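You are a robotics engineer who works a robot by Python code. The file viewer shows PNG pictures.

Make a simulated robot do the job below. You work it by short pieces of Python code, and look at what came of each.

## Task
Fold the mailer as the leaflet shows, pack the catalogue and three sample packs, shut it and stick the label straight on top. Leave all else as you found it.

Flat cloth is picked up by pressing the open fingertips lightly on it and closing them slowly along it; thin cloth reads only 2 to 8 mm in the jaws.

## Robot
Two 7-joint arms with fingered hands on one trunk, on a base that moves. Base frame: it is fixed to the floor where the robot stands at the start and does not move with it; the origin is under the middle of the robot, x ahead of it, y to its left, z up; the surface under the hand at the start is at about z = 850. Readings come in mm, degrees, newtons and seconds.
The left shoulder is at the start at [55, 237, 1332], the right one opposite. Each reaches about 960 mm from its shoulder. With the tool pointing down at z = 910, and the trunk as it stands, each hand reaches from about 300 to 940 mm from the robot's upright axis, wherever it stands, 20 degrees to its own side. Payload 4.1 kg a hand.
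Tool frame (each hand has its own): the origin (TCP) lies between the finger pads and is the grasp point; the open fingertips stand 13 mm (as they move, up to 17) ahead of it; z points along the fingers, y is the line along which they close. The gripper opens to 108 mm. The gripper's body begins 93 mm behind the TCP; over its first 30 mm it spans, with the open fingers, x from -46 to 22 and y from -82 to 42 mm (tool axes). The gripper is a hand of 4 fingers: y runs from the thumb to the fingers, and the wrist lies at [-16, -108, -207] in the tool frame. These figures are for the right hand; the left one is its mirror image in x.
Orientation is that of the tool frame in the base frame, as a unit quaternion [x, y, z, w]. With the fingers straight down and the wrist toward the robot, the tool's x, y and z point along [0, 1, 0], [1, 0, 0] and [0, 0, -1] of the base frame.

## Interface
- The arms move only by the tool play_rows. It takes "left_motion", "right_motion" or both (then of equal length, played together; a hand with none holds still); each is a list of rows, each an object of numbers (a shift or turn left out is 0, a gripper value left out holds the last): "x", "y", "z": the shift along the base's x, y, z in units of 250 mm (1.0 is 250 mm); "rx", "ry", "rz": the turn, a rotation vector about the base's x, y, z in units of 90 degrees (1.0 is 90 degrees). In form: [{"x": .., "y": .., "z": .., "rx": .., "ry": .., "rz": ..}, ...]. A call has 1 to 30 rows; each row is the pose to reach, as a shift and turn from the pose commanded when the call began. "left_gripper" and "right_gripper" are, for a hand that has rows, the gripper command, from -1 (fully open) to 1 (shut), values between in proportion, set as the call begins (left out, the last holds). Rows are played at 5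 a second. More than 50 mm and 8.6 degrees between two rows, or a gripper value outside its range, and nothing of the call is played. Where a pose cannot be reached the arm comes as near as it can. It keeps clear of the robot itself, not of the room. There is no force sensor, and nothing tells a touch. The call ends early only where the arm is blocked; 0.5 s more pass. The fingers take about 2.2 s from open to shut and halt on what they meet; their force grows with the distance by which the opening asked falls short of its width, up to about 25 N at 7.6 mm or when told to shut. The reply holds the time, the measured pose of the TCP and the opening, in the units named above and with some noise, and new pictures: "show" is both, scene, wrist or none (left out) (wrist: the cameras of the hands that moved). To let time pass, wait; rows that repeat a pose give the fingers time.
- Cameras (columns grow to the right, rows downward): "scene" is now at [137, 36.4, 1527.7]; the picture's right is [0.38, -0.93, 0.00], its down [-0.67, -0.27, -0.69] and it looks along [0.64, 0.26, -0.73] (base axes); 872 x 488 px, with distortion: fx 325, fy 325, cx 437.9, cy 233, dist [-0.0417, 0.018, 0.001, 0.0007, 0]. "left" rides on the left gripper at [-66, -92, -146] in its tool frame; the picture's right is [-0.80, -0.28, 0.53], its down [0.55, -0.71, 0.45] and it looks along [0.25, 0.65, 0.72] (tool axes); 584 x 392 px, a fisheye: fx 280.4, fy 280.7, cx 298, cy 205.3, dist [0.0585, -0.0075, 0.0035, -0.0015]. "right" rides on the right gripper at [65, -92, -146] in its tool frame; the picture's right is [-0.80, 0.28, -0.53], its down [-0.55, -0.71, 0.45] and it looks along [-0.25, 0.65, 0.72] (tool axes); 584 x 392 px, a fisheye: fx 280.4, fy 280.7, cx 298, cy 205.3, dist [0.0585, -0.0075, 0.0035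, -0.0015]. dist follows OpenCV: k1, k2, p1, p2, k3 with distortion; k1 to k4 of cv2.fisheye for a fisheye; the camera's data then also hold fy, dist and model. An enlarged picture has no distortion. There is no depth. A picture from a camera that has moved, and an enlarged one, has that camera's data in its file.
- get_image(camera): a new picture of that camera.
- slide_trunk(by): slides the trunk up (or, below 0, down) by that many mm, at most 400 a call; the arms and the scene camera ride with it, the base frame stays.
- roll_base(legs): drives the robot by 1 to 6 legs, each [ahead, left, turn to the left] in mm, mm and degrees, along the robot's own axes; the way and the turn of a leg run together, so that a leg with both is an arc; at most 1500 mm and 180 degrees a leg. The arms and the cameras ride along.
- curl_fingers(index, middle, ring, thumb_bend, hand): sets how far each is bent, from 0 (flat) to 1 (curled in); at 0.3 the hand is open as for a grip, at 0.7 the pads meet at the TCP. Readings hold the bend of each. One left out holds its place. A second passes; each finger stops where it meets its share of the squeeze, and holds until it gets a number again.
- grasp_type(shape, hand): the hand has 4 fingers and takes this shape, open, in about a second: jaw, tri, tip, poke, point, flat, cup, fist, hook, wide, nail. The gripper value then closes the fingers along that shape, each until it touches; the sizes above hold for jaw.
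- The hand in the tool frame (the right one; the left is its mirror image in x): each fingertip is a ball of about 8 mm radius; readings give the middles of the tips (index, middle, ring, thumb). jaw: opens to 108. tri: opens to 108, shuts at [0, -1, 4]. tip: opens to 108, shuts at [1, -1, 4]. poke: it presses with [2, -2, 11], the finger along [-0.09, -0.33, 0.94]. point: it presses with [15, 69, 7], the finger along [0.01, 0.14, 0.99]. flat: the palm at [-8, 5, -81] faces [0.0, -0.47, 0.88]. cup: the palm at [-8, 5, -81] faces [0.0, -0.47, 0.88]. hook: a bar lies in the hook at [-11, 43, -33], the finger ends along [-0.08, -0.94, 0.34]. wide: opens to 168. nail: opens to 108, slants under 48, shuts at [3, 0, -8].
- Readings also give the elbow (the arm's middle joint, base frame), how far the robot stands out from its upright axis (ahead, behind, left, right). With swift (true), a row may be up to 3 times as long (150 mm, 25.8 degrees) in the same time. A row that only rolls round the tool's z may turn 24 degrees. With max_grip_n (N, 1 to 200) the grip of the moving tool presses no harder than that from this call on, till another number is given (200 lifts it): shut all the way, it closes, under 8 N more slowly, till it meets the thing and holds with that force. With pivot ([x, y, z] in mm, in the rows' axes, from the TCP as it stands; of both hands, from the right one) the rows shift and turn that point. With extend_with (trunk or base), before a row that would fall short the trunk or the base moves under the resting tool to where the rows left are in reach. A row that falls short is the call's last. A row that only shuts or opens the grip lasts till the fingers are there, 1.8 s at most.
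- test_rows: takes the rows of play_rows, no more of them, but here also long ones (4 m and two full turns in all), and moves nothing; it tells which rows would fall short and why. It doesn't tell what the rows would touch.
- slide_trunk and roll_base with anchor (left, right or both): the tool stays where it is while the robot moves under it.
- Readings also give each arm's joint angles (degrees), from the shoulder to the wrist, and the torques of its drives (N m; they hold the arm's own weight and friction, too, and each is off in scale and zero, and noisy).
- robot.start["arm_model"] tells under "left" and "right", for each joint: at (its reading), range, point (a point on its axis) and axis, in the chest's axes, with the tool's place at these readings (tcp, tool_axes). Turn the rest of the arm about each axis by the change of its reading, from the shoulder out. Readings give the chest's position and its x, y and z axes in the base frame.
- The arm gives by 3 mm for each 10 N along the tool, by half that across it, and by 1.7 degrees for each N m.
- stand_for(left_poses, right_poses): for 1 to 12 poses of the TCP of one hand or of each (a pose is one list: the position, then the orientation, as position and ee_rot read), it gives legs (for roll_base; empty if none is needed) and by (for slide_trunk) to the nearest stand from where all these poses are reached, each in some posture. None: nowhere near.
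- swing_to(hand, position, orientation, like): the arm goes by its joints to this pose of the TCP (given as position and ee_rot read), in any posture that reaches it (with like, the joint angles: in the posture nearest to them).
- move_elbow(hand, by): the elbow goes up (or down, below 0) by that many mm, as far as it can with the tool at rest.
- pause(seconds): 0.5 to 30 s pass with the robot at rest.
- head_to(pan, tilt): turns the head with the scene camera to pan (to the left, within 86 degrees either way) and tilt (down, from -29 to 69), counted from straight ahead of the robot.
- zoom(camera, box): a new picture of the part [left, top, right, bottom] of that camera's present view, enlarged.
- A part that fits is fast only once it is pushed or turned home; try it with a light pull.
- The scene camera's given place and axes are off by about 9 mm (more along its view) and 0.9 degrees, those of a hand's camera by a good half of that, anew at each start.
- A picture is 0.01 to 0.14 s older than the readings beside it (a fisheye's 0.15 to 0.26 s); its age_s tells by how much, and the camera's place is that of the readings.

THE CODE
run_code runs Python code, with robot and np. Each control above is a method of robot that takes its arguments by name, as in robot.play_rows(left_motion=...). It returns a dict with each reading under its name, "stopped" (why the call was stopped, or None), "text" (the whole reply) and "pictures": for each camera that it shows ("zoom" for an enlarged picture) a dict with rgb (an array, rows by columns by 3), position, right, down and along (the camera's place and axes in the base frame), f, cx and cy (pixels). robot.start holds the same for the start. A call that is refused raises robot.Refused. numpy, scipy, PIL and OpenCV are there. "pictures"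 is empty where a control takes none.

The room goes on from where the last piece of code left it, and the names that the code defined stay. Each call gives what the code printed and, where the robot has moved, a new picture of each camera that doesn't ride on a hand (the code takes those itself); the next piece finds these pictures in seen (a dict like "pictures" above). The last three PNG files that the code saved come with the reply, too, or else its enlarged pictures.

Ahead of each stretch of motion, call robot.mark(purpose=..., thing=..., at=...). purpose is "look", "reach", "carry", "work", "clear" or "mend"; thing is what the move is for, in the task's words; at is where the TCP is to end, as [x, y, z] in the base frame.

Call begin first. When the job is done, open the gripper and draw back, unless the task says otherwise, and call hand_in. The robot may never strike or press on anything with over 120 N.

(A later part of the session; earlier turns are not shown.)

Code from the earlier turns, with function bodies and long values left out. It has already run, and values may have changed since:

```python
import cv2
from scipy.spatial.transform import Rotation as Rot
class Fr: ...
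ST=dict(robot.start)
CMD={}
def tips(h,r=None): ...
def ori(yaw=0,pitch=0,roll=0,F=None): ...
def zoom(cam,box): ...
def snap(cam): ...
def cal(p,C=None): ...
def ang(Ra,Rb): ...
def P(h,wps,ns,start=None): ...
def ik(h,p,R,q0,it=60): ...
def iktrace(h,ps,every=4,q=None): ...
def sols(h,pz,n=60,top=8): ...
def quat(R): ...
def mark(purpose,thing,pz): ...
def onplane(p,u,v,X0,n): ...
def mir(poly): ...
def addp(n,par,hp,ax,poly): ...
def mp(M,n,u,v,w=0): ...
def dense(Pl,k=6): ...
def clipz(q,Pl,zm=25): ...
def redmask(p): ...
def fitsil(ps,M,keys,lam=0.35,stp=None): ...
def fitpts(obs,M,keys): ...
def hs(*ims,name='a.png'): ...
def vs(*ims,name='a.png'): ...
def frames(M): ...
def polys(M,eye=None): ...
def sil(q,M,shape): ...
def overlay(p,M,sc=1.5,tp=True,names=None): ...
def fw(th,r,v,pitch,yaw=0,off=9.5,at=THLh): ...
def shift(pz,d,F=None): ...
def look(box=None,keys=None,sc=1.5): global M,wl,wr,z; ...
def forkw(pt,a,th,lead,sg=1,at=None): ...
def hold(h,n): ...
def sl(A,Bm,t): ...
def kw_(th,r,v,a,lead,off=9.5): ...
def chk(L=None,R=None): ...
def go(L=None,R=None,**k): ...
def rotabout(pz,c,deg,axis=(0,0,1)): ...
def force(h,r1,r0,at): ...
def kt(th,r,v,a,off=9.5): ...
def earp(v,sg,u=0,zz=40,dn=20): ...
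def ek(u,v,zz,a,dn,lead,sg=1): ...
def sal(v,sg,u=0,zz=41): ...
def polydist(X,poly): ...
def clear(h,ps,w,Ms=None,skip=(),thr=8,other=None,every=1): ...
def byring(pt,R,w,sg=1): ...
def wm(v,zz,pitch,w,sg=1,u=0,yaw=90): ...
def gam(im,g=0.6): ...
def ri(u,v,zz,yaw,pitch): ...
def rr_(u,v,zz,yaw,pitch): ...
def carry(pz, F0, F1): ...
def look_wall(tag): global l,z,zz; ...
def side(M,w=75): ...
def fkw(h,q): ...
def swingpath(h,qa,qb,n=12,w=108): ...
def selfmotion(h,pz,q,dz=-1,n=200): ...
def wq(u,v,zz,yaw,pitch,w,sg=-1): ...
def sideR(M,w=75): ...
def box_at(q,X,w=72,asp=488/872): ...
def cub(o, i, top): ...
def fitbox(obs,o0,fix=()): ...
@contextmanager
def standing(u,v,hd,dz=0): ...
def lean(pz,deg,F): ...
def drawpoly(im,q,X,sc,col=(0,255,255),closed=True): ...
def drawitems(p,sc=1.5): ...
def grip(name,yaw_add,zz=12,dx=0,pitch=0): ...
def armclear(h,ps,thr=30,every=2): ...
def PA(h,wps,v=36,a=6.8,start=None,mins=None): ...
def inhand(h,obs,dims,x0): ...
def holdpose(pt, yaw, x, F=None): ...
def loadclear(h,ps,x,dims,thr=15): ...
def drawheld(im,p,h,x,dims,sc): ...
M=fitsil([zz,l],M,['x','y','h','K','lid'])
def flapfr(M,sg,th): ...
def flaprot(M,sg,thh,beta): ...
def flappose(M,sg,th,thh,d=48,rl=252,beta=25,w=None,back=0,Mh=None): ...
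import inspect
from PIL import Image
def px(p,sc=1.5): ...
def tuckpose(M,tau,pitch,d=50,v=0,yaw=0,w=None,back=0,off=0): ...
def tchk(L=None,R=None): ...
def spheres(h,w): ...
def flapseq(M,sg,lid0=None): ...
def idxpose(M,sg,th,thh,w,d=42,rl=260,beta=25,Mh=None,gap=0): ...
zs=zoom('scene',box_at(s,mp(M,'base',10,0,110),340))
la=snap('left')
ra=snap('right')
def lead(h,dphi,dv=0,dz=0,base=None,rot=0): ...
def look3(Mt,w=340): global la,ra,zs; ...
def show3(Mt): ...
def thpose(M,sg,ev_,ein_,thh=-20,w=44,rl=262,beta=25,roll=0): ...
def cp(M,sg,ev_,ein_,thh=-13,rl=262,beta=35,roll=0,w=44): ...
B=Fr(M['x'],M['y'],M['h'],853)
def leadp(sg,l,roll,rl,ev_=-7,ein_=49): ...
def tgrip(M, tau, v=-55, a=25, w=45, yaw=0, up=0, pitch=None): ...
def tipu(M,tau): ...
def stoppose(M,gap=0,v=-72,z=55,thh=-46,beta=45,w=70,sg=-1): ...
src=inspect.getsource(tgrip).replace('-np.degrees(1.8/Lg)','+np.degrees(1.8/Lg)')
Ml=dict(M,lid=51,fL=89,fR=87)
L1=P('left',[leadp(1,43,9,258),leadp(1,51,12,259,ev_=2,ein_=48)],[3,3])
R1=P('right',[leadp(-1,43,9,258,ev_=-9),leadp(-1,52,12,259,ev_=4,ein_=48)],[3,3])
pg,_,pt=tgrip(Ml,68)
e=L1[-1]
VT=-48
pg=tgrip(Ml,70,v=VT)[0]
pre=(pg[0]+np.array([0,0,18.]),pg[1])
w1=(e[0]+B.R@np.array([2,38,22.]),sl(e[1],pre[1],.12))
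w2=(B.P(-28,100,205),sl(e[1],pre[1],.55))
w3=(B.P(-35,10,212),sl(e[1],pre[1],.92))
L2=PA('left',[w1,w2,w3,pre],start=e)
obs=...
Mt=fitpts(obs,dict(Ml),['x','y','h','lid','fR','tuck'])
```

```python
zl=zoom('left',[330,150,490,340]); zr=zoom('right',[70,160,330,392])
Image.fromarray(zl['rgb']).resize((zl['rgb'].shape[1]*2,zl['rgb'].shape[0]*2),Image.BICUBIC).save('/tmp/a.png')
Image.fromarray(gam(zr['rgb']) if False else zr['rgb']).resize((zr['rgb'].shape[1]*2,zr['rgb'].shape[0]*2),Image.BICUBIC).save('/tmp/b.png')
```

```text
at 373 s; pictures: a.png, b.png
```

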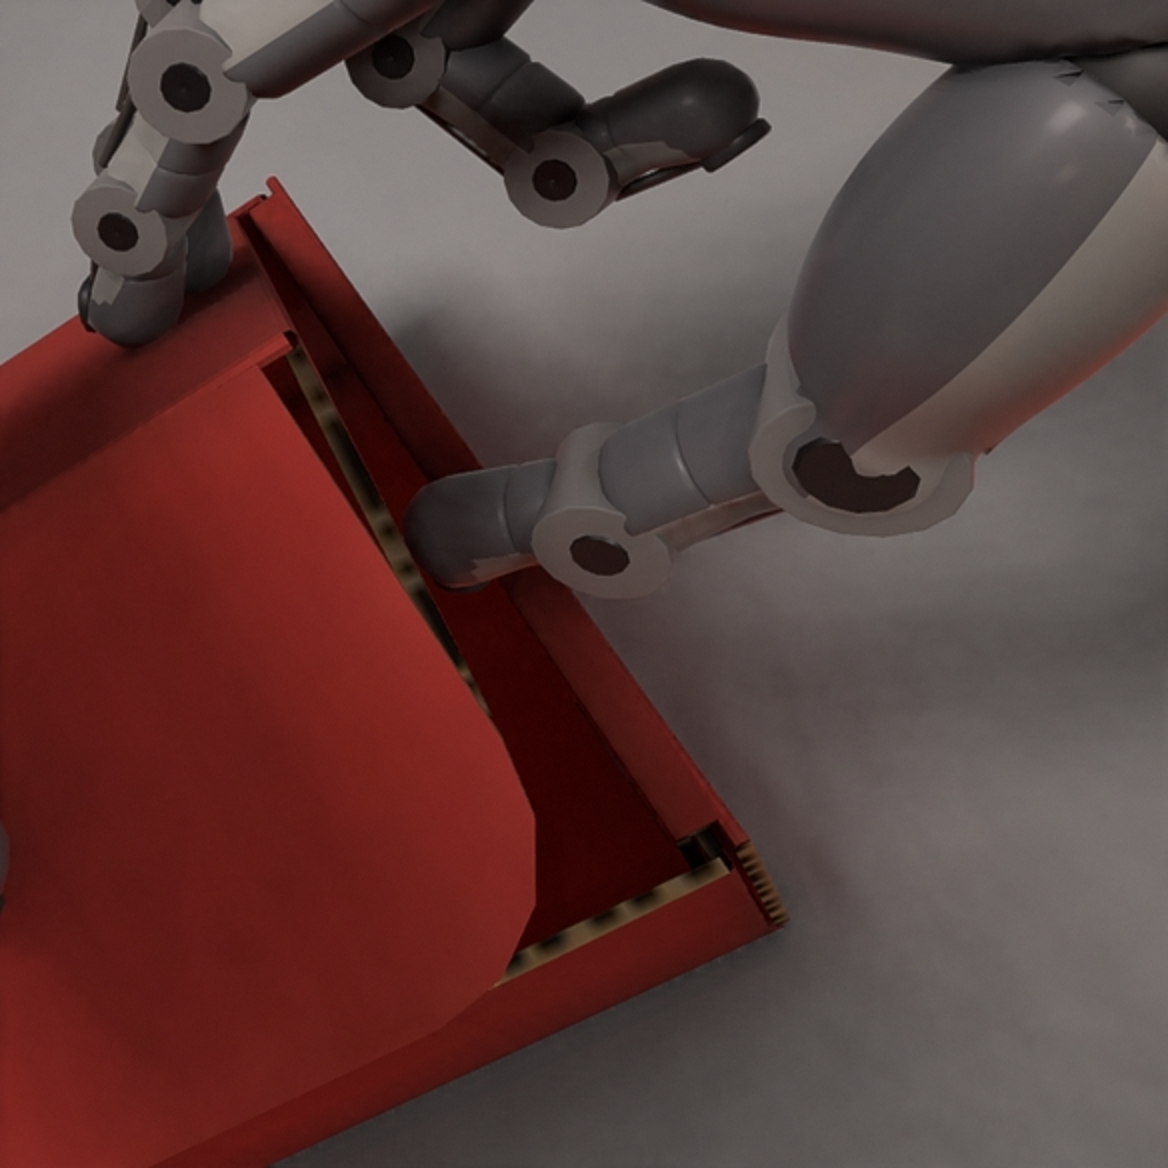

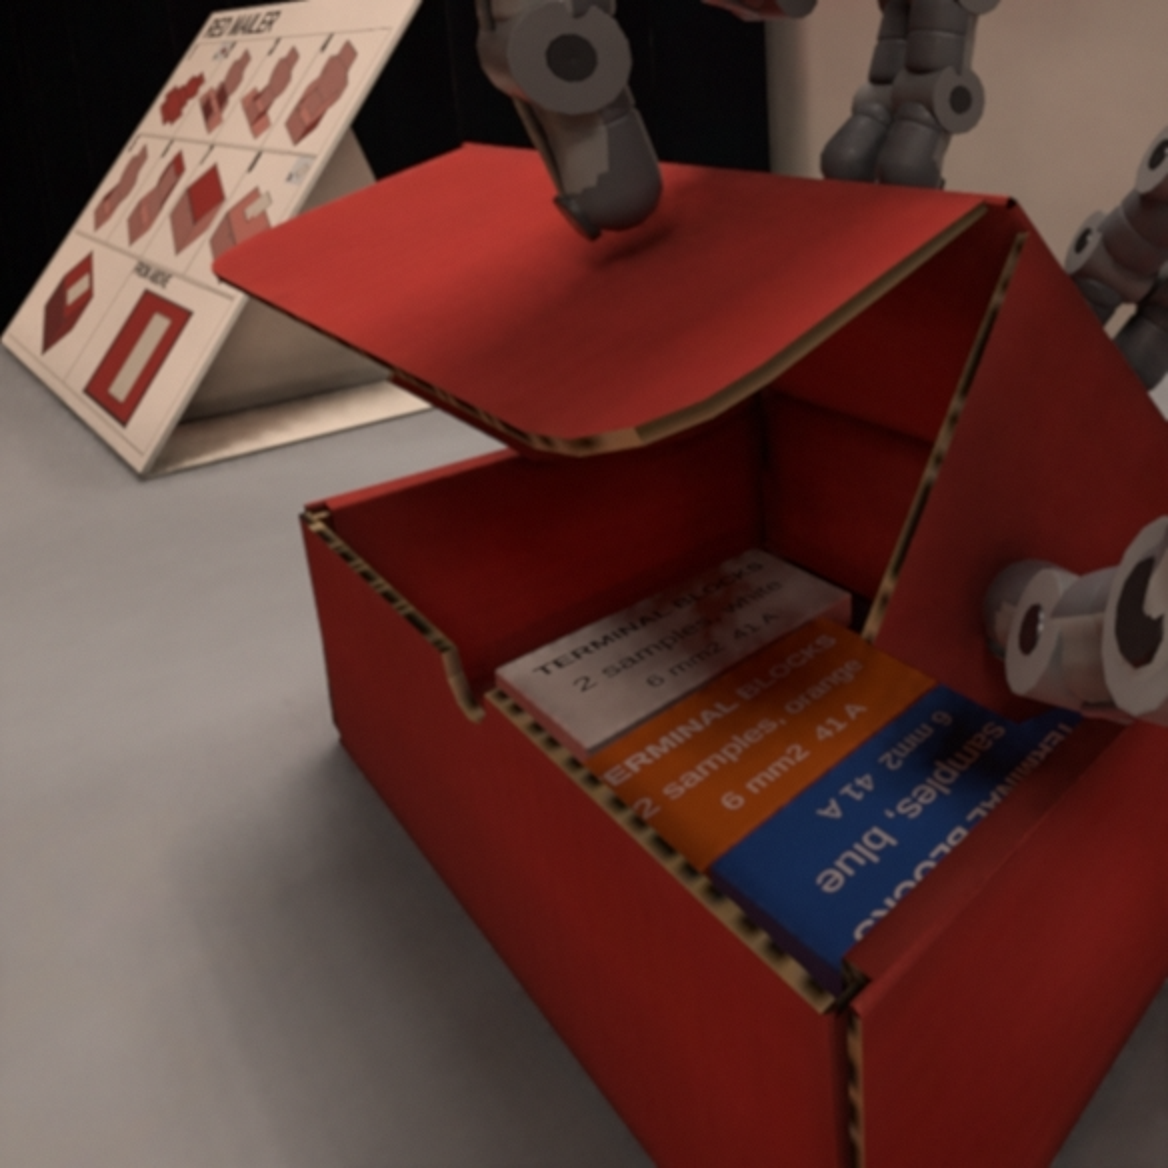

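```python
obs=[(zl,2,'oR',(77.5,-197.5,-3),(277,179)),(zl,2,'oR',(-77.5,-197.5,-3),(749,846)),(zl,2,'oR',(-77.5,-118,-3),(789,917)),(zl,2,'F',(-153,-117.5,-3),(733,868)),
     (zl,2,'lid',(302,-109,-3),(289,335)),(zl,2,'K',(152.5,-117.5,-3),(262,196)),(zl,2,'tuck',(354,-104.8,-3),(535,822)),
     (zr,2,'F',(-153,117.5,-3),(303,514)),(zr,2,'oR',(-77.5,-197.5,-3),(862,1012)),(zr,2,'F',(-153,-117.5,-3),(826,1010)),(zr,2,'lid',(302,-109,-3),(1014,203)),(zr,2,'lid',(302,109,-3),(465,145)),
     (zr,2,'fR',(272,-177,-1.5),(868,640)),(zr,2,'F',(-77,117.5,-3),(335,728)),(zr,2,'tuck',(373.7,-85,-3),(535,436)),
     (zs,1.5,'lid',(302,109,-3),(445,270)),(zs,1.5,'oR',(-77.5,-118,-3),(789,667)),(zs,1.5,'oL',(77.5,197.5,-3),(482,251))]
Mt=fitpts(obs,dict(Ml),['x','y','h','lid','fR','K','F','tuck'])
Mt2=fitpts(obs,Mt,['x','y','z','ry','rx','h','lid','fR','K','F','tuck'])
print(B.inv(np.array([Mt['x'],Mt['y'],853])))
for t in(100,104,108,112): print(t,np.round(tipu(Mt,t),1))
for h in('left','right'):
  for n in('lid','tuck'):
    R,t=frames(Mt)[n]; print(h,n,((tips(h)-t)@R).round(1).tolist())
Image.fromarray(overlay(zl,Mt,2)).save('/tmp/a.png'); Image.fromarray(overlay(zr,Mt,2)).save('/tmp/b.png')
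```

```text
{'x': 503.3, 'y': -10.3, 'h': 6.3, 'lid': 41.8, 'fR': 96.2, 'K': 92.9, 'F': 88.8, 'tuck': 67.4} [-2.3  0.3 -3.2 -1.6 -2.   1.6 -2.4 -0.8 -1.4  0.6  0.3  1.8 -2.2 -5.8
  0.2  2.2 -1.   0.1  0.2  1.7 -1.  -0.   0.8  1.3 -1.9  2.4  2.4  9.
 -3.3  1.3  1.9 -0.5  0.1  3.7  3.5 -1.8]
{'x': 502.6, 'y': -10.5, 'z': 856.0, 'ry': -0.1, 'rx': 0.4, 'h': 6.4, 'lid': 44.4, 'fR': 97.2, 'K': 91.3, 'F': 89.0, 'tuck': 66.4} [-2.3 -0.8 -2.  -1.4 -1.5  2.  -1.5 -0.9  0.1  0.3 -0.7 -0.7 -0.5 -5.7
 -1.5 -1.9 -1.4 -0.8  0.   0.5 -0.6 -0.3 -0.2 -0.8 -1.6  1.9  0.3  5.1
 -3.7  1.5  2.8 -0.5  0.6  3.5  3.8 -3.5]
[-4.16996287 -0.6455756   0.        ]
100 [155.6 149.3]
104 [150.8 149.3]
108 [145.9 149.3]
112 [141.  149.3]
left lid [[281.7, -56.5, -21.5], [282.4, -37.2, -22.8], [354.4, -20.0, -40.0], [324.8, -44.4, 21.2]]
left tuck [[275.7, -56.5, 9.5], [274.8, -37.2, 8.4], [286.6, -20.0, -64.7], [331.8, -44.4, -13.8]]
right lid [[249.1, -92.2, -9.7], [233.9, -101.3, -10.3], [258.8, -171.8, 9.8], [246.6, -112.9, 48.7]]
right tuck [[274.1, -92.2, 44.2], [267.6, -101.3, 57.9], [295.8, -171.8, 42.7], [327.0, -112.9, 69.0]]
at 373 s; pictures: a.png, b.png
```

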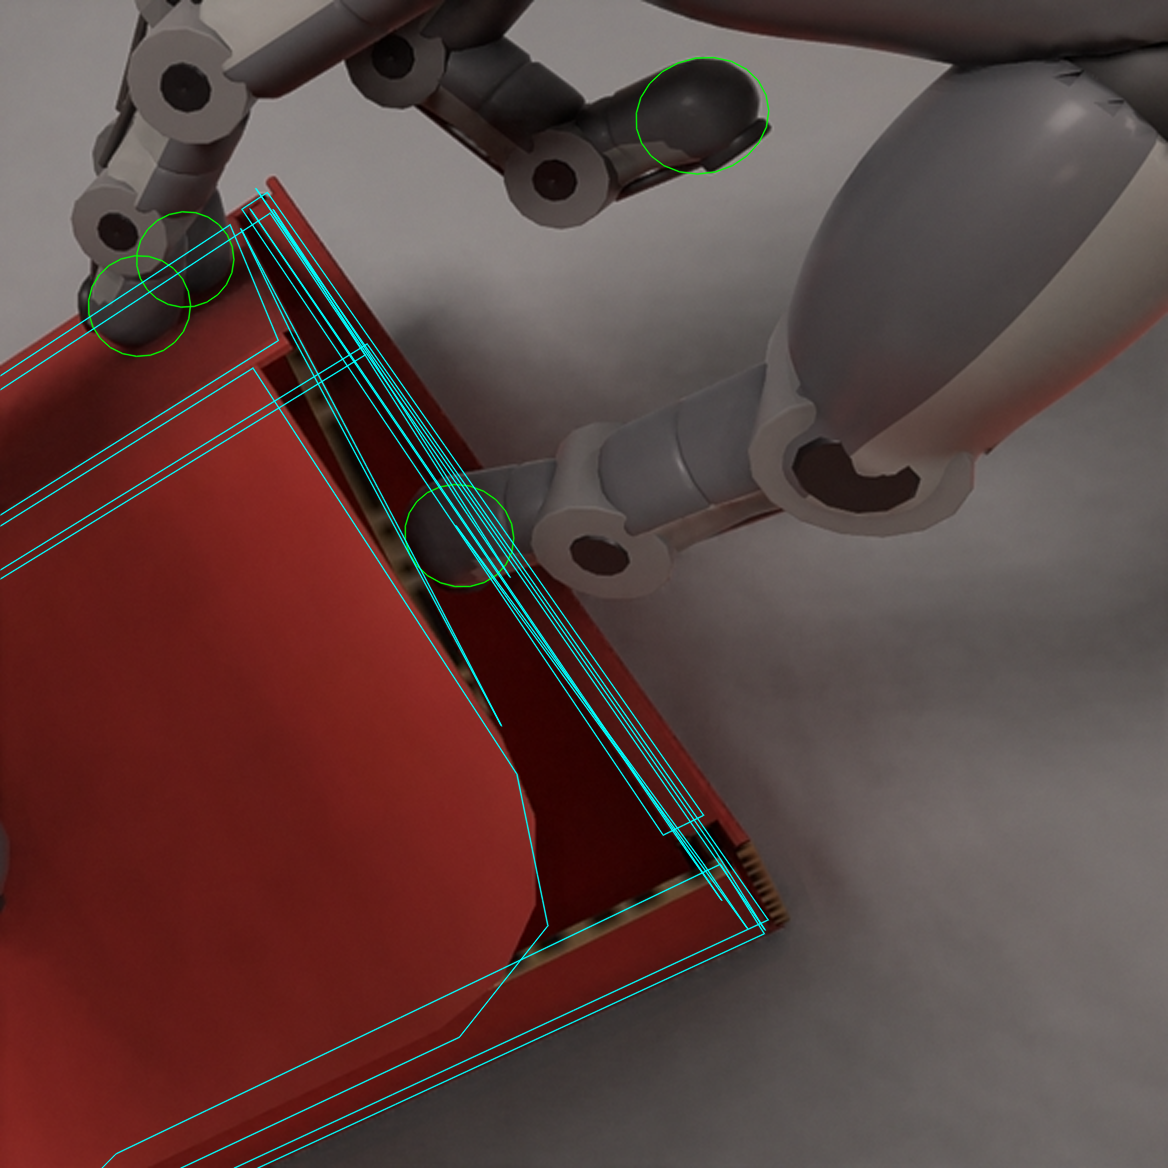

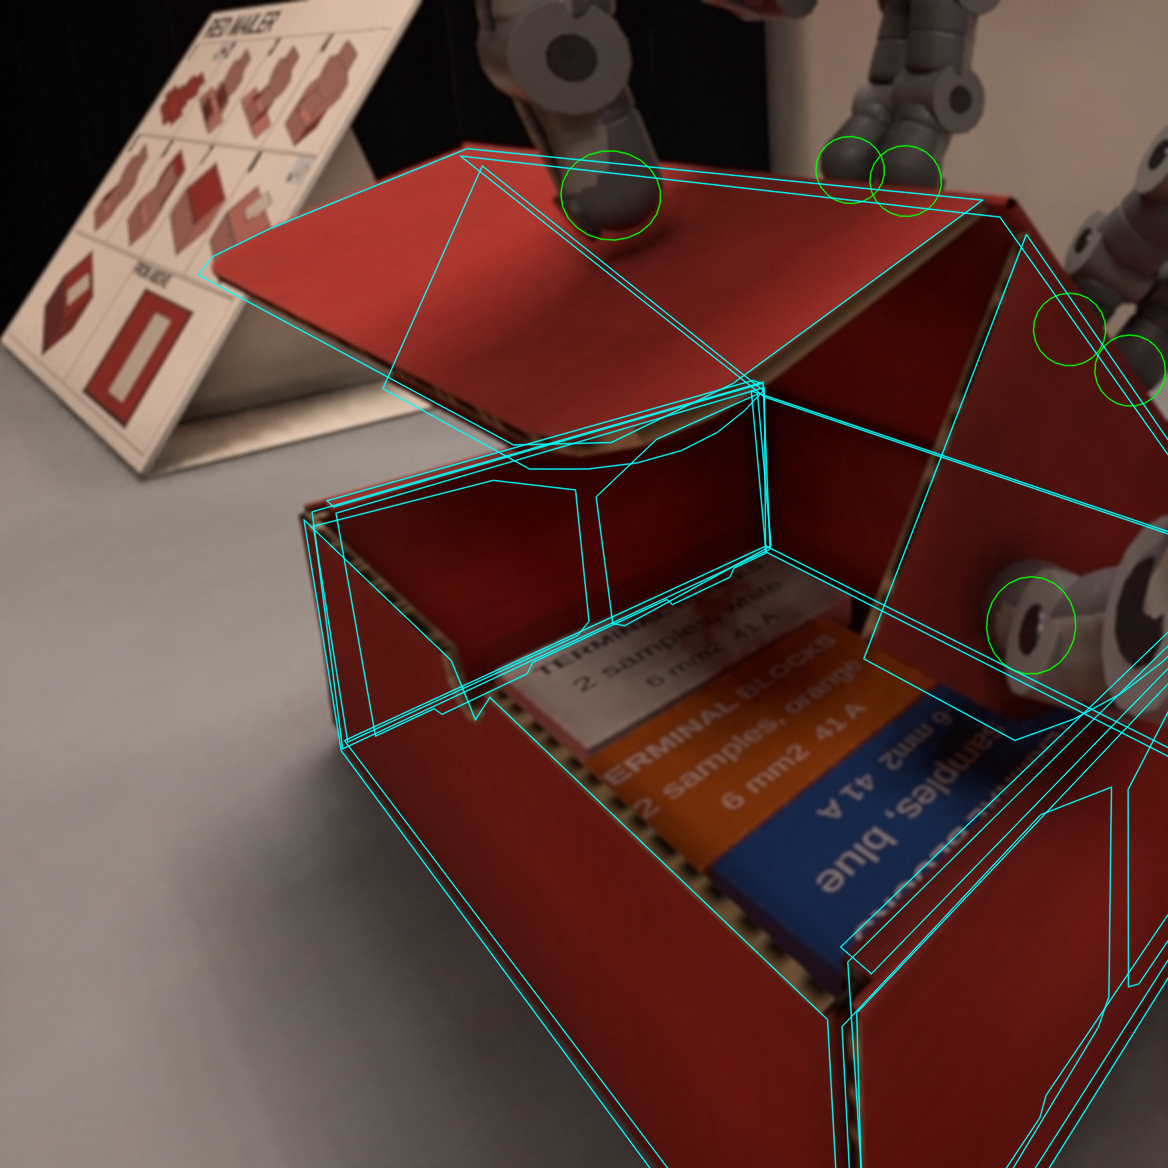

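```python
M.update(x=503.0,y=-10.4,h=6.3,lid=44,K=91.3,F=89,tuck=67,fL=89,fR=88); B=Fr(M['x'],M['y'],M['h'],853)
def tg2(M,tau,d=42,v=-46,w=44,up=0,out=0):
    T=frames(dict(M,tuck=tau)); Rl,_=T['lid']; Rt,_=T['tuck']; C=mp(M,'lid',302,v,-1.5)
    Th=C+d*Rt[:,0]-(9.5+out)*Rt[:,2]; Lg=w+16.; q=C-(9.5+up)*Rl[:,2]-Th; b=q@(-Rl[:,0]); a=-b+np.sqrt(b*b-q@q+Lg*Lg)
    F=C-a*Rl[:,0]-(9.5+up)*Rl[:,2]; y=B.R.T@(F-Th); pt=np.degrees(np.arctan2(y[2],y[0]))+np.degrees(1.8/Lg)
    R=ori(0,pt,0); return (F-R@np.array([0,w/2+8,4.6]),R),a,pt
print(ST['left_fingertips'])
for l,t in((47,70),(47,90),(50,107),(60,107),(67,107)):
    pz,a,pt=tg2(dict(M,lid=l),t); print(l,t,round(a,1),round(pt,1),B.inv(pz[0]).round(0),'tip',B.inv(mp(dict(M,lid=l,tuck=t),'tuck',372,0,-3)).round(0))
    clear('left',[pz],44,Ms=dict(M,lid=l,tuck=t),thr=9)
Mh=dict(M,lid=47,tuck=70); g=tg2(Mh,70)[0]
e=CMD['right']; st=stoppose(M,0,-72,52); pre=stoppose(M,14,-80,62)
w1=(e[0]+B.R@np.array([12,-22,16.]),sl(e[1],st[1],.1)); w2=(B.P(50,-140,125),sl(e[1],st[1],.55)); w3=(B.P(80,-128,85),sl(e[1],st[1],.92))
R2=PA('right',[w1,w2,w3,pre,st],mins=[2,1,1,1,3]); print(len(R2),round(ang(e[1],st[1])))
ww=np.minimum(45+9*np.arange(len(R2)),70)
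clear('right',R2,ww,Ms=Mh,thr=12,other=([g],44)); iktrace('right',R2,3); print(tchk([g],R2))
```

```text
[[-9.5, 30.2, 5.1], [9.8, 30.8, 3.8], [27.5, -6.6, -60.0], [2.9, -30.4, 3.7]]
47 70 15.6 9.7 [-49. -46. 170.] tip [-99.  -0. 142.]
   left lid 0:idxT+0
   left tuck 0:thT+0
47 90 21.3 19.1 [-44. -46. 161.] tip [-85.  -0. 123.]
   left lid 0:idxT+0
   left tuck 0:thT+0
50 107 32.3 24.0 [-40. -46. 147.] tip [-69.   0. 103.]
   left lid 0:idxT+0
   left tuck 0:thT+0
60 107 32.3 34.0 [-51. -46. 126.] tip [-72.   0.  78.]
   left lid 0:idxT+0
   left tuck 0:thT+0
67 107 32.3 41.0 [-56. -46. 110.] tip [-71.   0.  60.]
   left F 0:thT+6
   left lid 0:idxT+0
   left tuck 0:thT+0
12 46
   right fR 0:thT+5
   right K 9:idxT+9 10:idxT+4 11:idxT+0
2 [ 21.  55. -52. 116.  31.  -5.  56.] 0.0 elb [-307. -577.  260.] wr [ -67. -339.  212.]
5 [  71.   59. -111.   99.   46.   21.   73.] 0.0 elb [-143. -526.  447.] wr [  49. -342.  231.]
8 [  79.   42. -132.   77.   41.   39.   92.] 0.0 elb [ -84. -423.  446.] wr [ 114. -305.  193.]
11 [  78.   42. -131.   80.   42.   36.   90.] 0.0 elb [ -86. -425.  439.] wr [ 100. -297.  182.]
every row is in reach
at 373 s; pictures: scene
```

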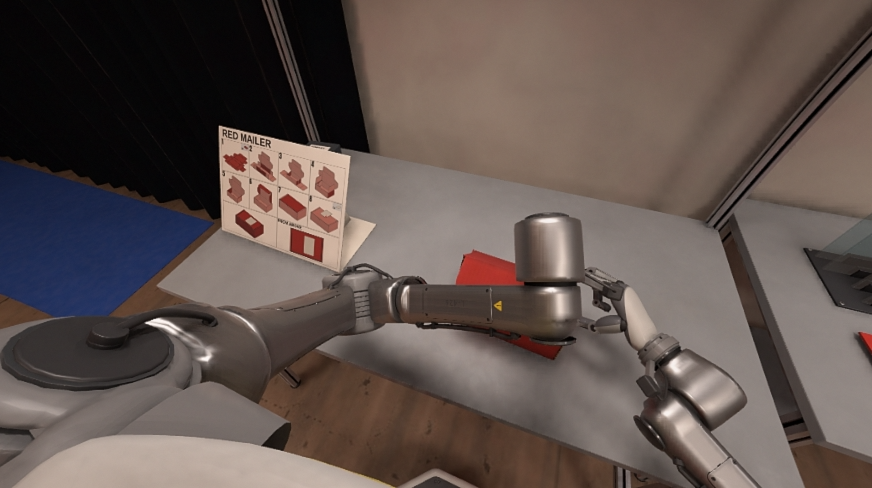

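```python
qa=np.array(ST['right_joint angles']); 
for thh,beta in((-46,45),(-38,50),(-30,50)):
    st=stoppose(M,0,-74,52,thh,beta); pre=stoppose(M,14,-82,62,thh,beta)
    qb,er,_=ik('right',*st,[40,38,-45,85,105,-50,-3]); print(thh,beta,qb.round(0),er)
    RR=[fkw('right',qa+(qb-qa)*t)[1] for t in(.15,.55,.9)]
    print([round(ang(a_,b_)) for a_,b_ in zip([e[1]]+RR,RR+[st[1]])],[(B.R.T@r_[:,2]).round(2).tolist() for r_ in RR])
    w1=(e[0]+B.R@np.array([14,-24,12.]),RR[0]); w2=(B.P(55,-142,110),RR[1]); w3=(B.P(80,-130,78),RR[2])
    R2=PA('right',[w1,w2,w3,pre,st],mins=[2,1,1,1,3]); ww=np.minimum(45+9*np.arange(len(R2)),70)
    clear('right',R2,ww,Ms=Mh,thr=12,other=([g],44)); iktrace('right',R2,2)
```

```text
-46 45 [ 40.  40. -47.  83. 104. -53.  -5.] 1.6914151207859e-05
[8, 21, 18, 6] [[0.14, 0.74, -0.66], [-0.15, 0.59, -0.8], [-0.44, 0.5, -0.74]]
   right fR 0:thT+6
   right K 9:idxT+9 10:idxT+4 11:idxT+0
1 [ 11.  47. -42. 120.  23. -16.  55.] 0.0 elb [-355. -551.  207.] wr [-103. -323.  215.]
3 [ 30.  57. -57. 115.  41. -18.  56.] 0.0 elb [-266. -575.  292.] wr [ -35. -327.  240.]
5 [ 62.  61. -90. 106.  92.  -7.  27.] 0.0 elb [-161. -543.  420.] wr [  36. -326.  241.]
7 [ 55.  51. -69.  88. 119. -35.  -4.] 0.0 elb [-151. -507.  359.] wr [  98. -315.  221.]
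9 [ 52.  45. -66.  80. 123. -43. -13.] 0.0 elb [-148. -482.  328.] wr [ 109. -303.  187.]
11 [ 51.  46. -66.  82. 122. -41. -12.] 0.0 elb [-151. -484.  326.] wr [ 100. -299.  182.]
-38 50 [ 39.  45. -53.  95.  89. -40.  14.] 2.6187105881315246e-06
[6, 18, 15, 4] [[0.14, 0.76, -0.63], [-0.1, 0.64, -0.76], [-0.33, 0.53, -0.78]]
   right fR 0:thT+6
   right K 9:idxT+8 10:idxT+3 11:idxT+0
   right oR 9:thT+11 10:thT+8 11:thT+7
   right eKR 11:thT+11
1 [ 11.  48. -43. 119.  24. -12.  55.] 0.0 elb [-354. -554.  210.] wr [-100. -327.  206.]
3 [ 27.  57. -56. 114.  38. -12.  57.] 0.0 elb [-276. -575.  283.] wr [ -40. -334.  225.]
5 [ 52.  61. -83. 107.  61.  -5.  51.] 0.0 elb [-189. -559.  380.] wr [  19. -330.  231.]
7 [  82.   50. -126.   96.   68.   19.   64.] 0.0 elb [ -99. -463.  483.] wr [  68. -313.  224.]
9 [  82.   45. -130.   93.   66.   22.   68.] 0.0 elb [ -87. -436.  472.] wr [  69. -293.  202.]
11 [  81.   45. -128.   94.   67.   20.   66.] 0.0 elb [ -89. -440.  466.] wr [  61. -289.  197.]
-30 50 [ 37.  46. -56. 101.  73. -34.  32.] 8.61690746173678e-06
[5, 16, 14, 4] [[0.13, 0.78, -0.61], [-0.08, 0.69, -0.72], [-0.27, 0.59, -0.76]]
   right fR 0:thT+5
   right eKR 7:thT+10 8:thT+6 9:thT+3 10:thT+2
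   right oR 7:thT+6 8:thT+1 9:thT-1 10:thT-2
   right K 8:idxT+7 9:idxT+3 10:idxT+0
   right iR 8:thT+8 9:thT+5 10:thT+4
1 [ 11.  48. -43. 118.  25. -10.  55.] 0.0 elb [-354. -555.  211.] wr [ -99. -329.  201.]
3 [ 24.  55. -54. 113.  36. -10.  58.] 0.0 elb [-288. -573.  269.] wr [ -47. -337.  215.]
5 [ 49.  60. -80. 105.  56.  -6.  56.] 0.0 elb [-196. -558.  361.] wr [  19. -329.  222.]
7 [  67.   53. -103.  100.   71.   -0.   55.] 0.0 elb [-130. -502.  415.] wr [  45. -292.  207.]
9 [ 60.  53. -95. 101.  67.  -5.  55.] 0.0 elb [-146. -512.  384.] wr [  34. -285.  198.]
10 [ 59.  53. -94. 101.  66.  -6.  56.] 0.0 elb [-149. -513.  378.] wr [  32. -284.  197.]
at 373 s; pictures: none, as the robot has not moved
```

```python
st=stoppose(M,0,-73,52,-46,47); pre=stoppose(M,14,-81,62,-46,47)
qb,er,_=ik('right',*st,[40,38,-45,85,105,-50,-3])
RR=[fkw('right',qa+(qb-qa)*t)[1] for t in(.15,.55,.9)]
RR=[Rot.from_rotvec(B.R[:,0]*np.radians(-dd)).as_matrix()@r_ for r_,dd in zip(RR,(4,13,5))]
print([(B.R.T@r_[:,2]).round(2).tolist() for r_ in RR])
w1=(e[0]+B.R@np.array([14,-26,10.]),RR[0]); w2=(B.P(58,-146,105),RR[1]); w3=(B.P(80,-132,76),RR[2])
R2=PA('right',[w1,w2,w3,pre,st],mins=[2,1,1,1,3]); ww=np.minimum(45+9*np.arange(len(R2)),70)
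clear('right',R2,ww,Ms=Mh,thr=14,other=([g],44)); iktrace('right',R2,2); print(tchk([g],R2))
```

```text
[[0.14, 0.69, -0.71], [-0.14, 0.39, -0.91], [-0.42, 0.42, -0.8]]
   right lid 0:idxT+12
   right fR 0:thT+7
   right K 11:idxT+10 12:idxT+4 13:idxT+0
   right oR 13:thT+13
1 [ 12.  48. -43. 121.  22. -20.  55.] 0.0 elb [-348. -554.  213.] wr [-102. -320.  225.]
3 [ 26.  55. -52. 119.  34. -28.  56.] 0.0 elb [-278. -570.  274.] wr [ -53. -313.  259.]
5 [ 41.  57. -63. 114.  49. -36.  51.] 0.0 elb [-213. -555.  326.] wr [   2. -293.  278.]
7 [ 53.  55. -71. 100.  90. -31.  21.] 0.0 elb [-165. -528.  365.] wr [  69. -303.  253.]
9 [ 52.  47. -64.  86. 113. -42.  -4.] 0.0 elb [-153. -494.  335.] wr [ 106. -304.  214.]
11 [ 50.  45. -62.  83. 116. -44.  -9.] 0.0 elb [-155. -484.  319.] wr [ 106. -299.  194.]
13 [ 49.  45. -63.  85. 115. -42.  -8.] 0.0 elb [-158. -486.  316.] wr [  97. -295.  188.]
every row is in reach
at 373 s; pictures: scene
```

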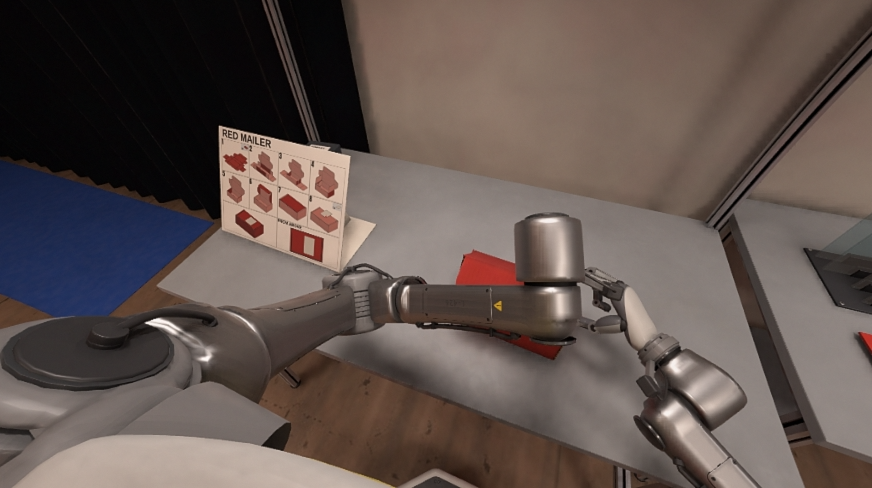

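```python
mark('reach','tuck flap of the mailer',g)
go(P('left',[g],[4]),None,quiet=True)
mark('reach','back wall of the mailer',st)
go(None,R2,rg=1-2*70/108)
look3(Mh)
```

```text
left 4 [7.1 2.7]
every row is in reach
right 14 [17.9  7. ]
every row is in reach
t 377.7
left tcpB [-51.5 -47.6 169.9] errB [-2.3 -1.6 -0.3] ang 0.3 w 37.1 q [37.5, 16.7, -66.1, 127.7, -4.4, -110.7, 72.7] elbB [-239.  259.  187.]
   tipsB [[-24.0, -56.8, 170.9], [-24.6, -38.6, 170.3], [-68.4, -20.3, 228.7], [-78.9, -45.3, 162.3]] bend [0.56, 0.56, 0.96, 0.57]
right tcpB [  62.5 -110.7   46.7] errB [ 0.6 -0.1 -1.2] ang 0.4 w 69.6 q [48.1, 45.6, -62.0, 85.7, 113.4, -42.0, -6.7] elbB [-165. -488.  314.]
   tipsB [[85.7, -73.4, 49.2], [94.6, -83.5, 37.5], [100.5, -159.1, 72.3], [33.5, -142.6, 40.7]] bend [0.44, 0.44, 0.95, 0.44]
at 378 s; pictures: scene, a.png, b.png, c.png
```

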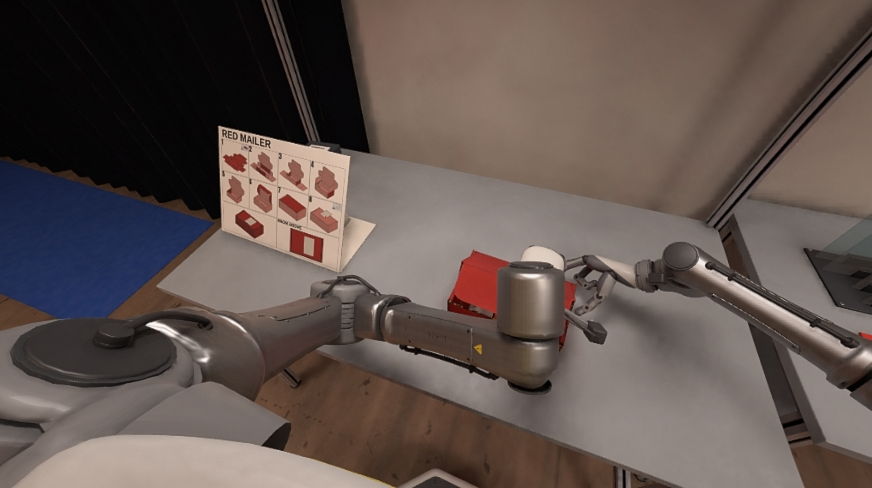

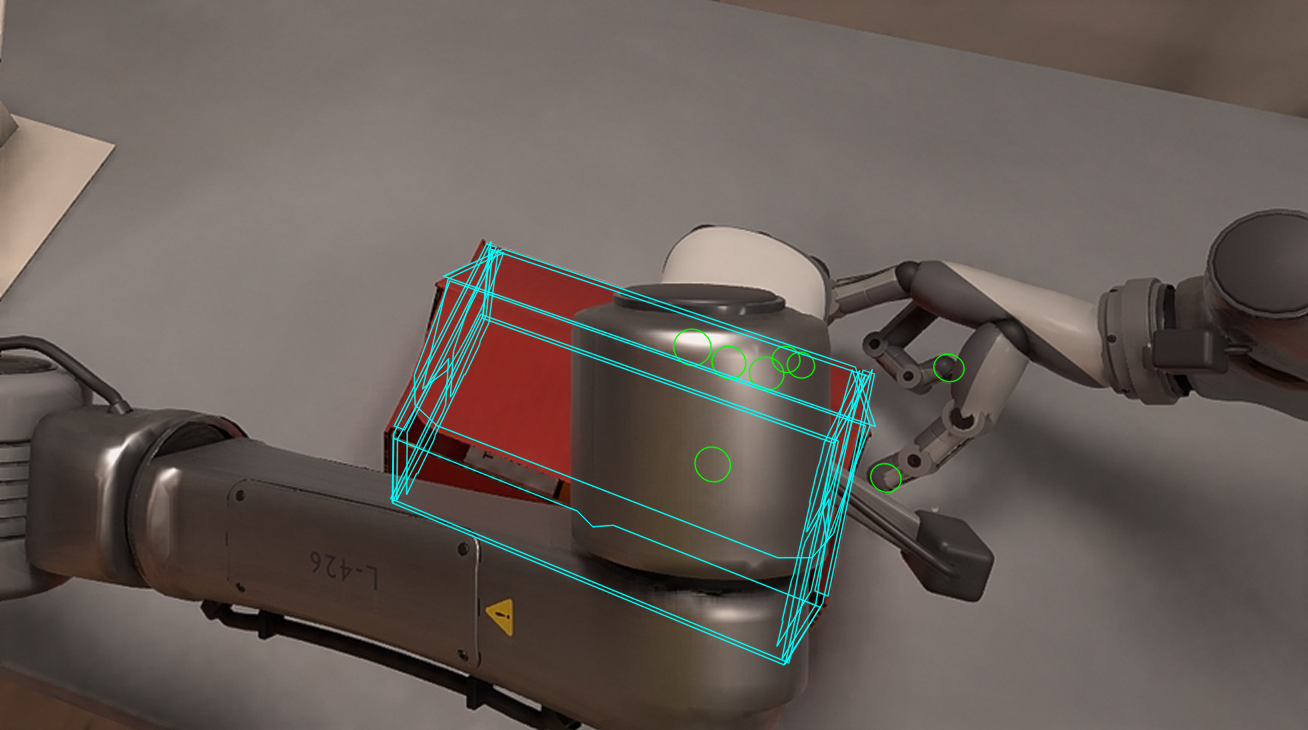

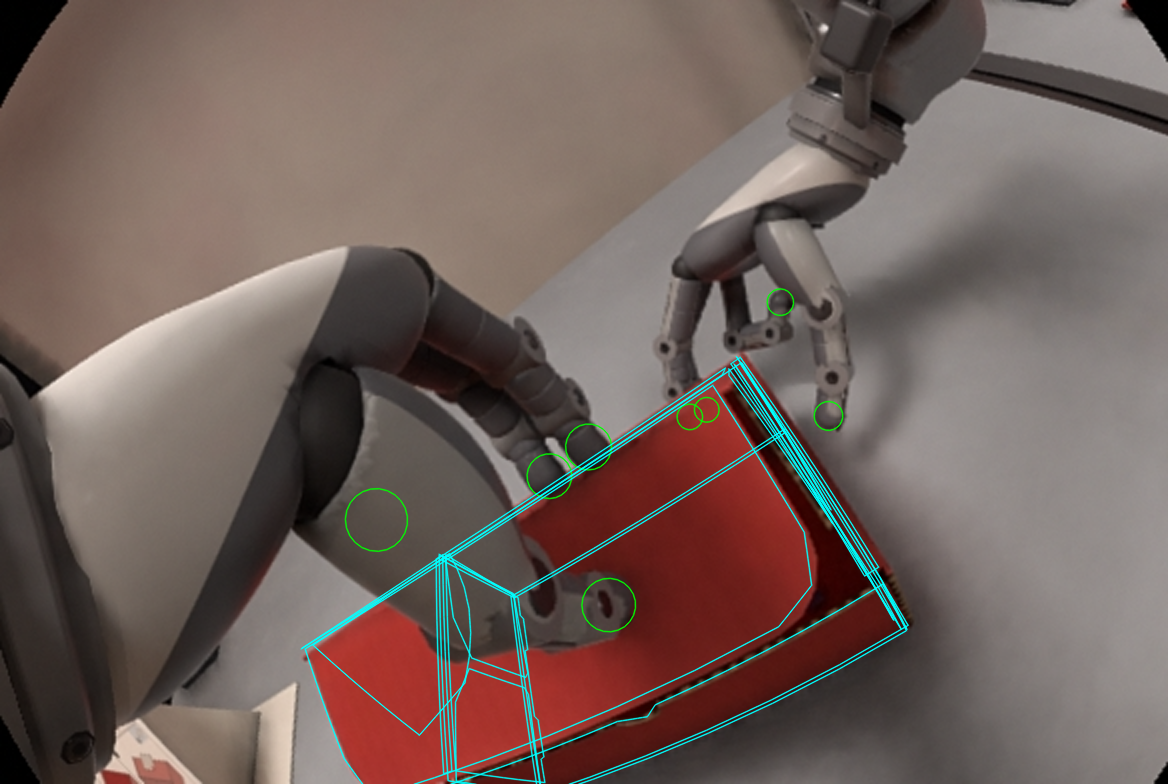

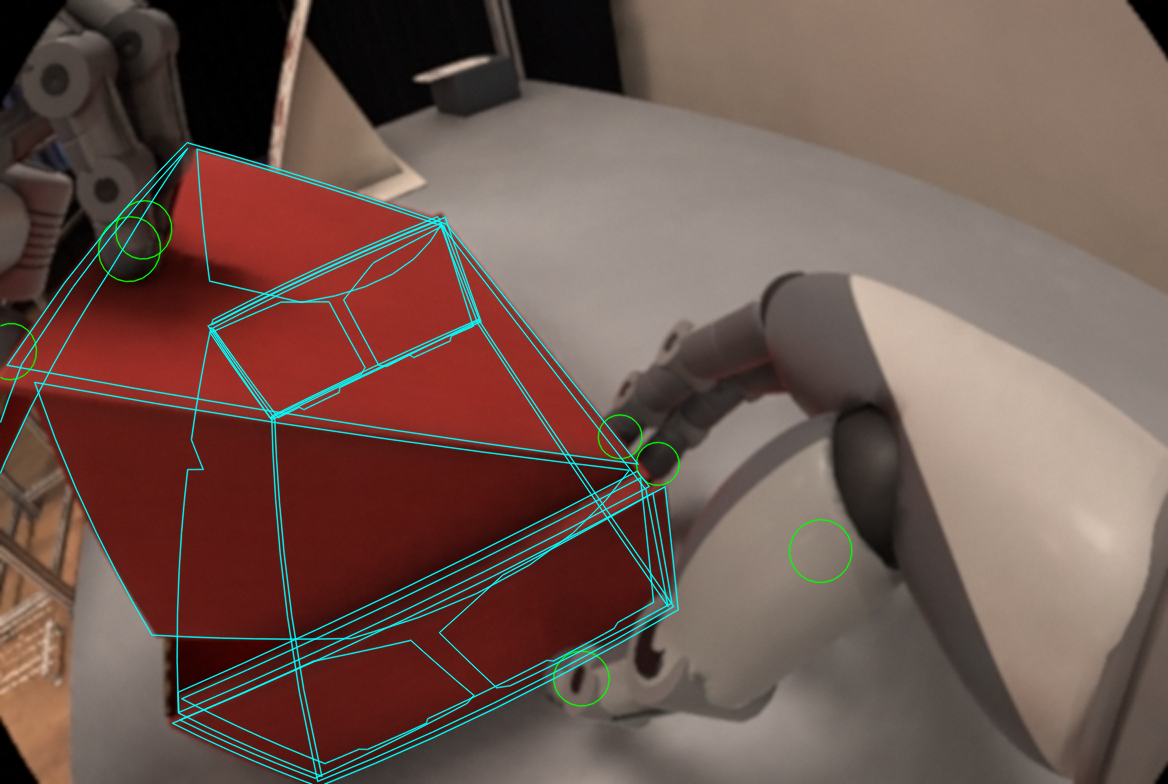

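```python
Lab4=zoom('right',[195,10,275,70]); Image.fromarray(Lab4['rgb']).save('/tmp/lab4.png')
print(ST['left_fingertips'])
wp=[tg2(dict(M,lid=l),t,d=41,w=39)[0] for l,t in((49,85),(50,98),(52,110))]
Lp=P('left',wp,[3,2,3])
mark('work','tuck flap of the mailer',tg2(dict(M,lid=66),108,d=41,w=39)[0])
go(Lp,None); print(ST['left_fingertips'])
look3(dict(M,lid=52,tuck=107))
```

```text
[[-9.1, 27.4, 3.5], [9.1, 26.6, 4.0], [27.4, -7.1, -60.7], [2.3, -28.2, 3.0]]
left 8 [4.4 6.6]
every row is in reach
t 379.8
left tcpB [-48.  -46.1 144.1] errB [-3.3 -0.1 -0.9] ang 0.3 w 46.5 q [34.7, 22.3, -82.7, 120.7, -35.5, -97.9, 84.6] elbB [-265.  298.  180.]
   tipsB [[-20.9, -54.7, 156.7], [-20.0, -36.5, 157.6], [-87.9, -18.8, 189.5], [-72.2, -43.5, 123.5]] bend [0.53, 0.54, 0.95, 0.52]
right tcpB [  63.1 -110.6   47.8] errB [ 1.3  0.  -0.1] ang 0.3 w 70.4 q [48.2, 45.6, -62.0, 85.7, 113.3, -42.0, -6.5] elbB [-163. -487.  315.]
   tipsB [[87.0, -73.1, 51.2], [95.2, -83.4, 38.7], [101.0, -158.9, 73.6], [34.1, -142.5, 41.7]] bend [0.43, 0.44, 0.95, 0.44]
[[-8.7, 29.5, 4.6], [9.5, 30.8, 4.4], [27.5, -7.8, -59.8], [2.7, -31.5, 3.7]]
at 380 s; pictures: scene, a.png, b.png, c.png
```

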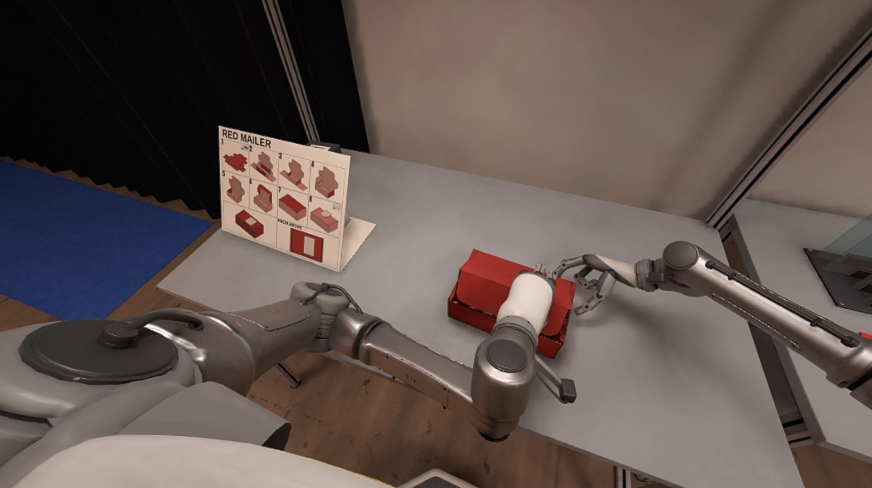

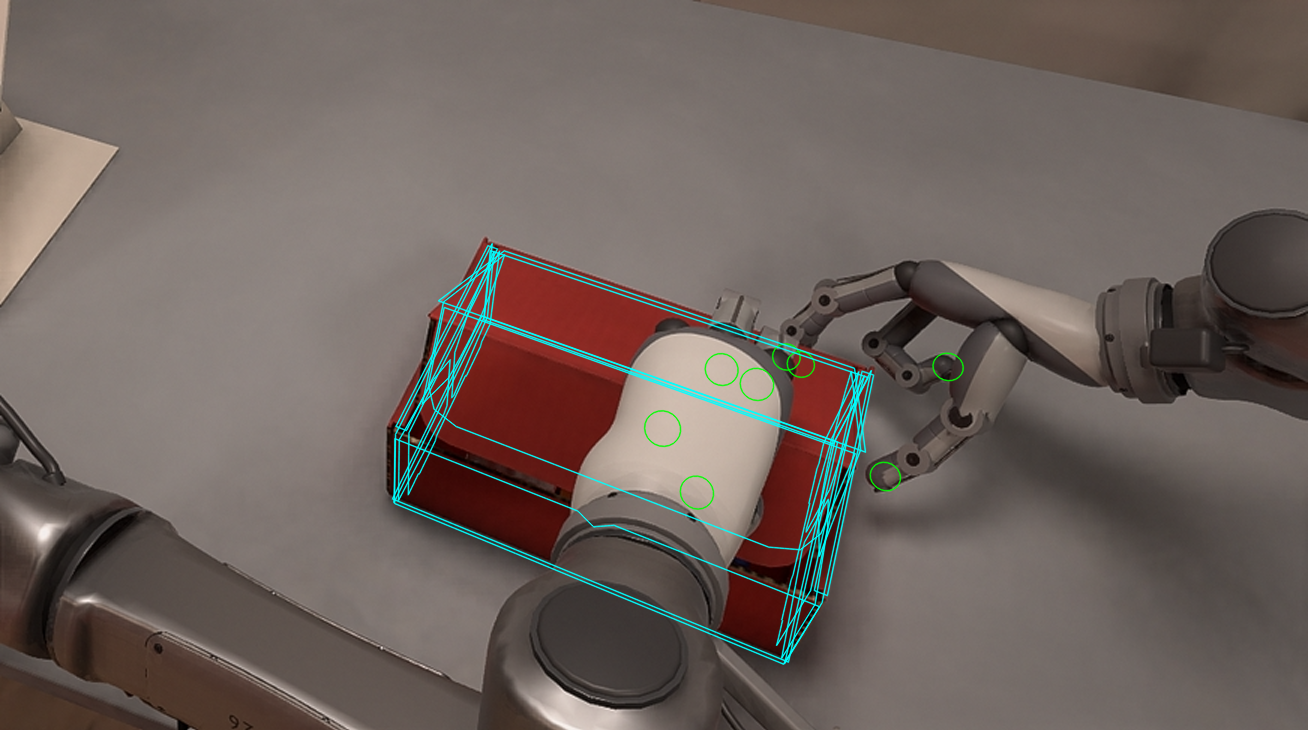

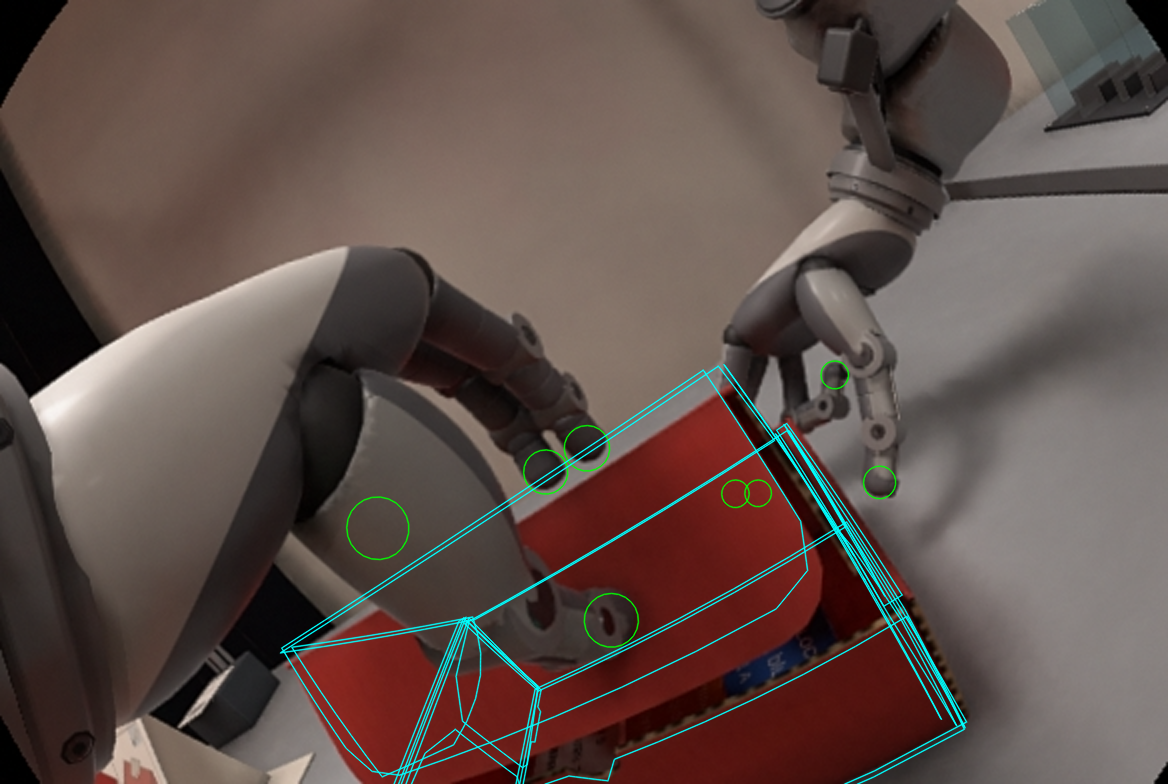

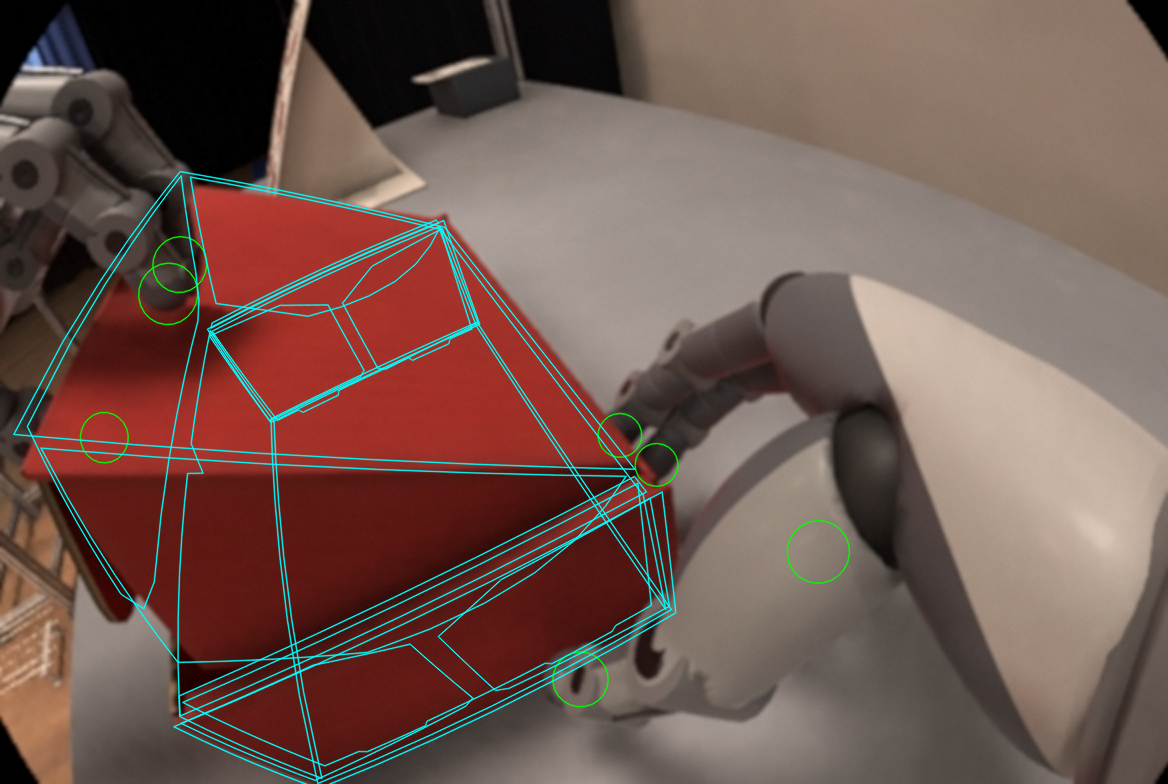

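```python
zl=zoom('left',[300,170,500,380]); zr=zoom('right',[0,200,160,380]); s=cal(snap('scene')); zs2=zoom('scene',box_at(s,mp(M,'base',-40,90,70),130))
def big(p,sc=2,g=.7): return cv2.resize(gam(p['rgb'],g),None,fx=sc,fy=sc,interpolation=cv2.INTER_CUBIC)
Image.fromarray(big(zl)).save('/tmp/a.png'); Image.fromarray(big(zr)).save('/tmp/b.png'); Image.fromarray(big(zs2,1.5)).save('/tmp/c.png')
```

```text
at 380 s; pictures: a.png, b.png, c.png
```

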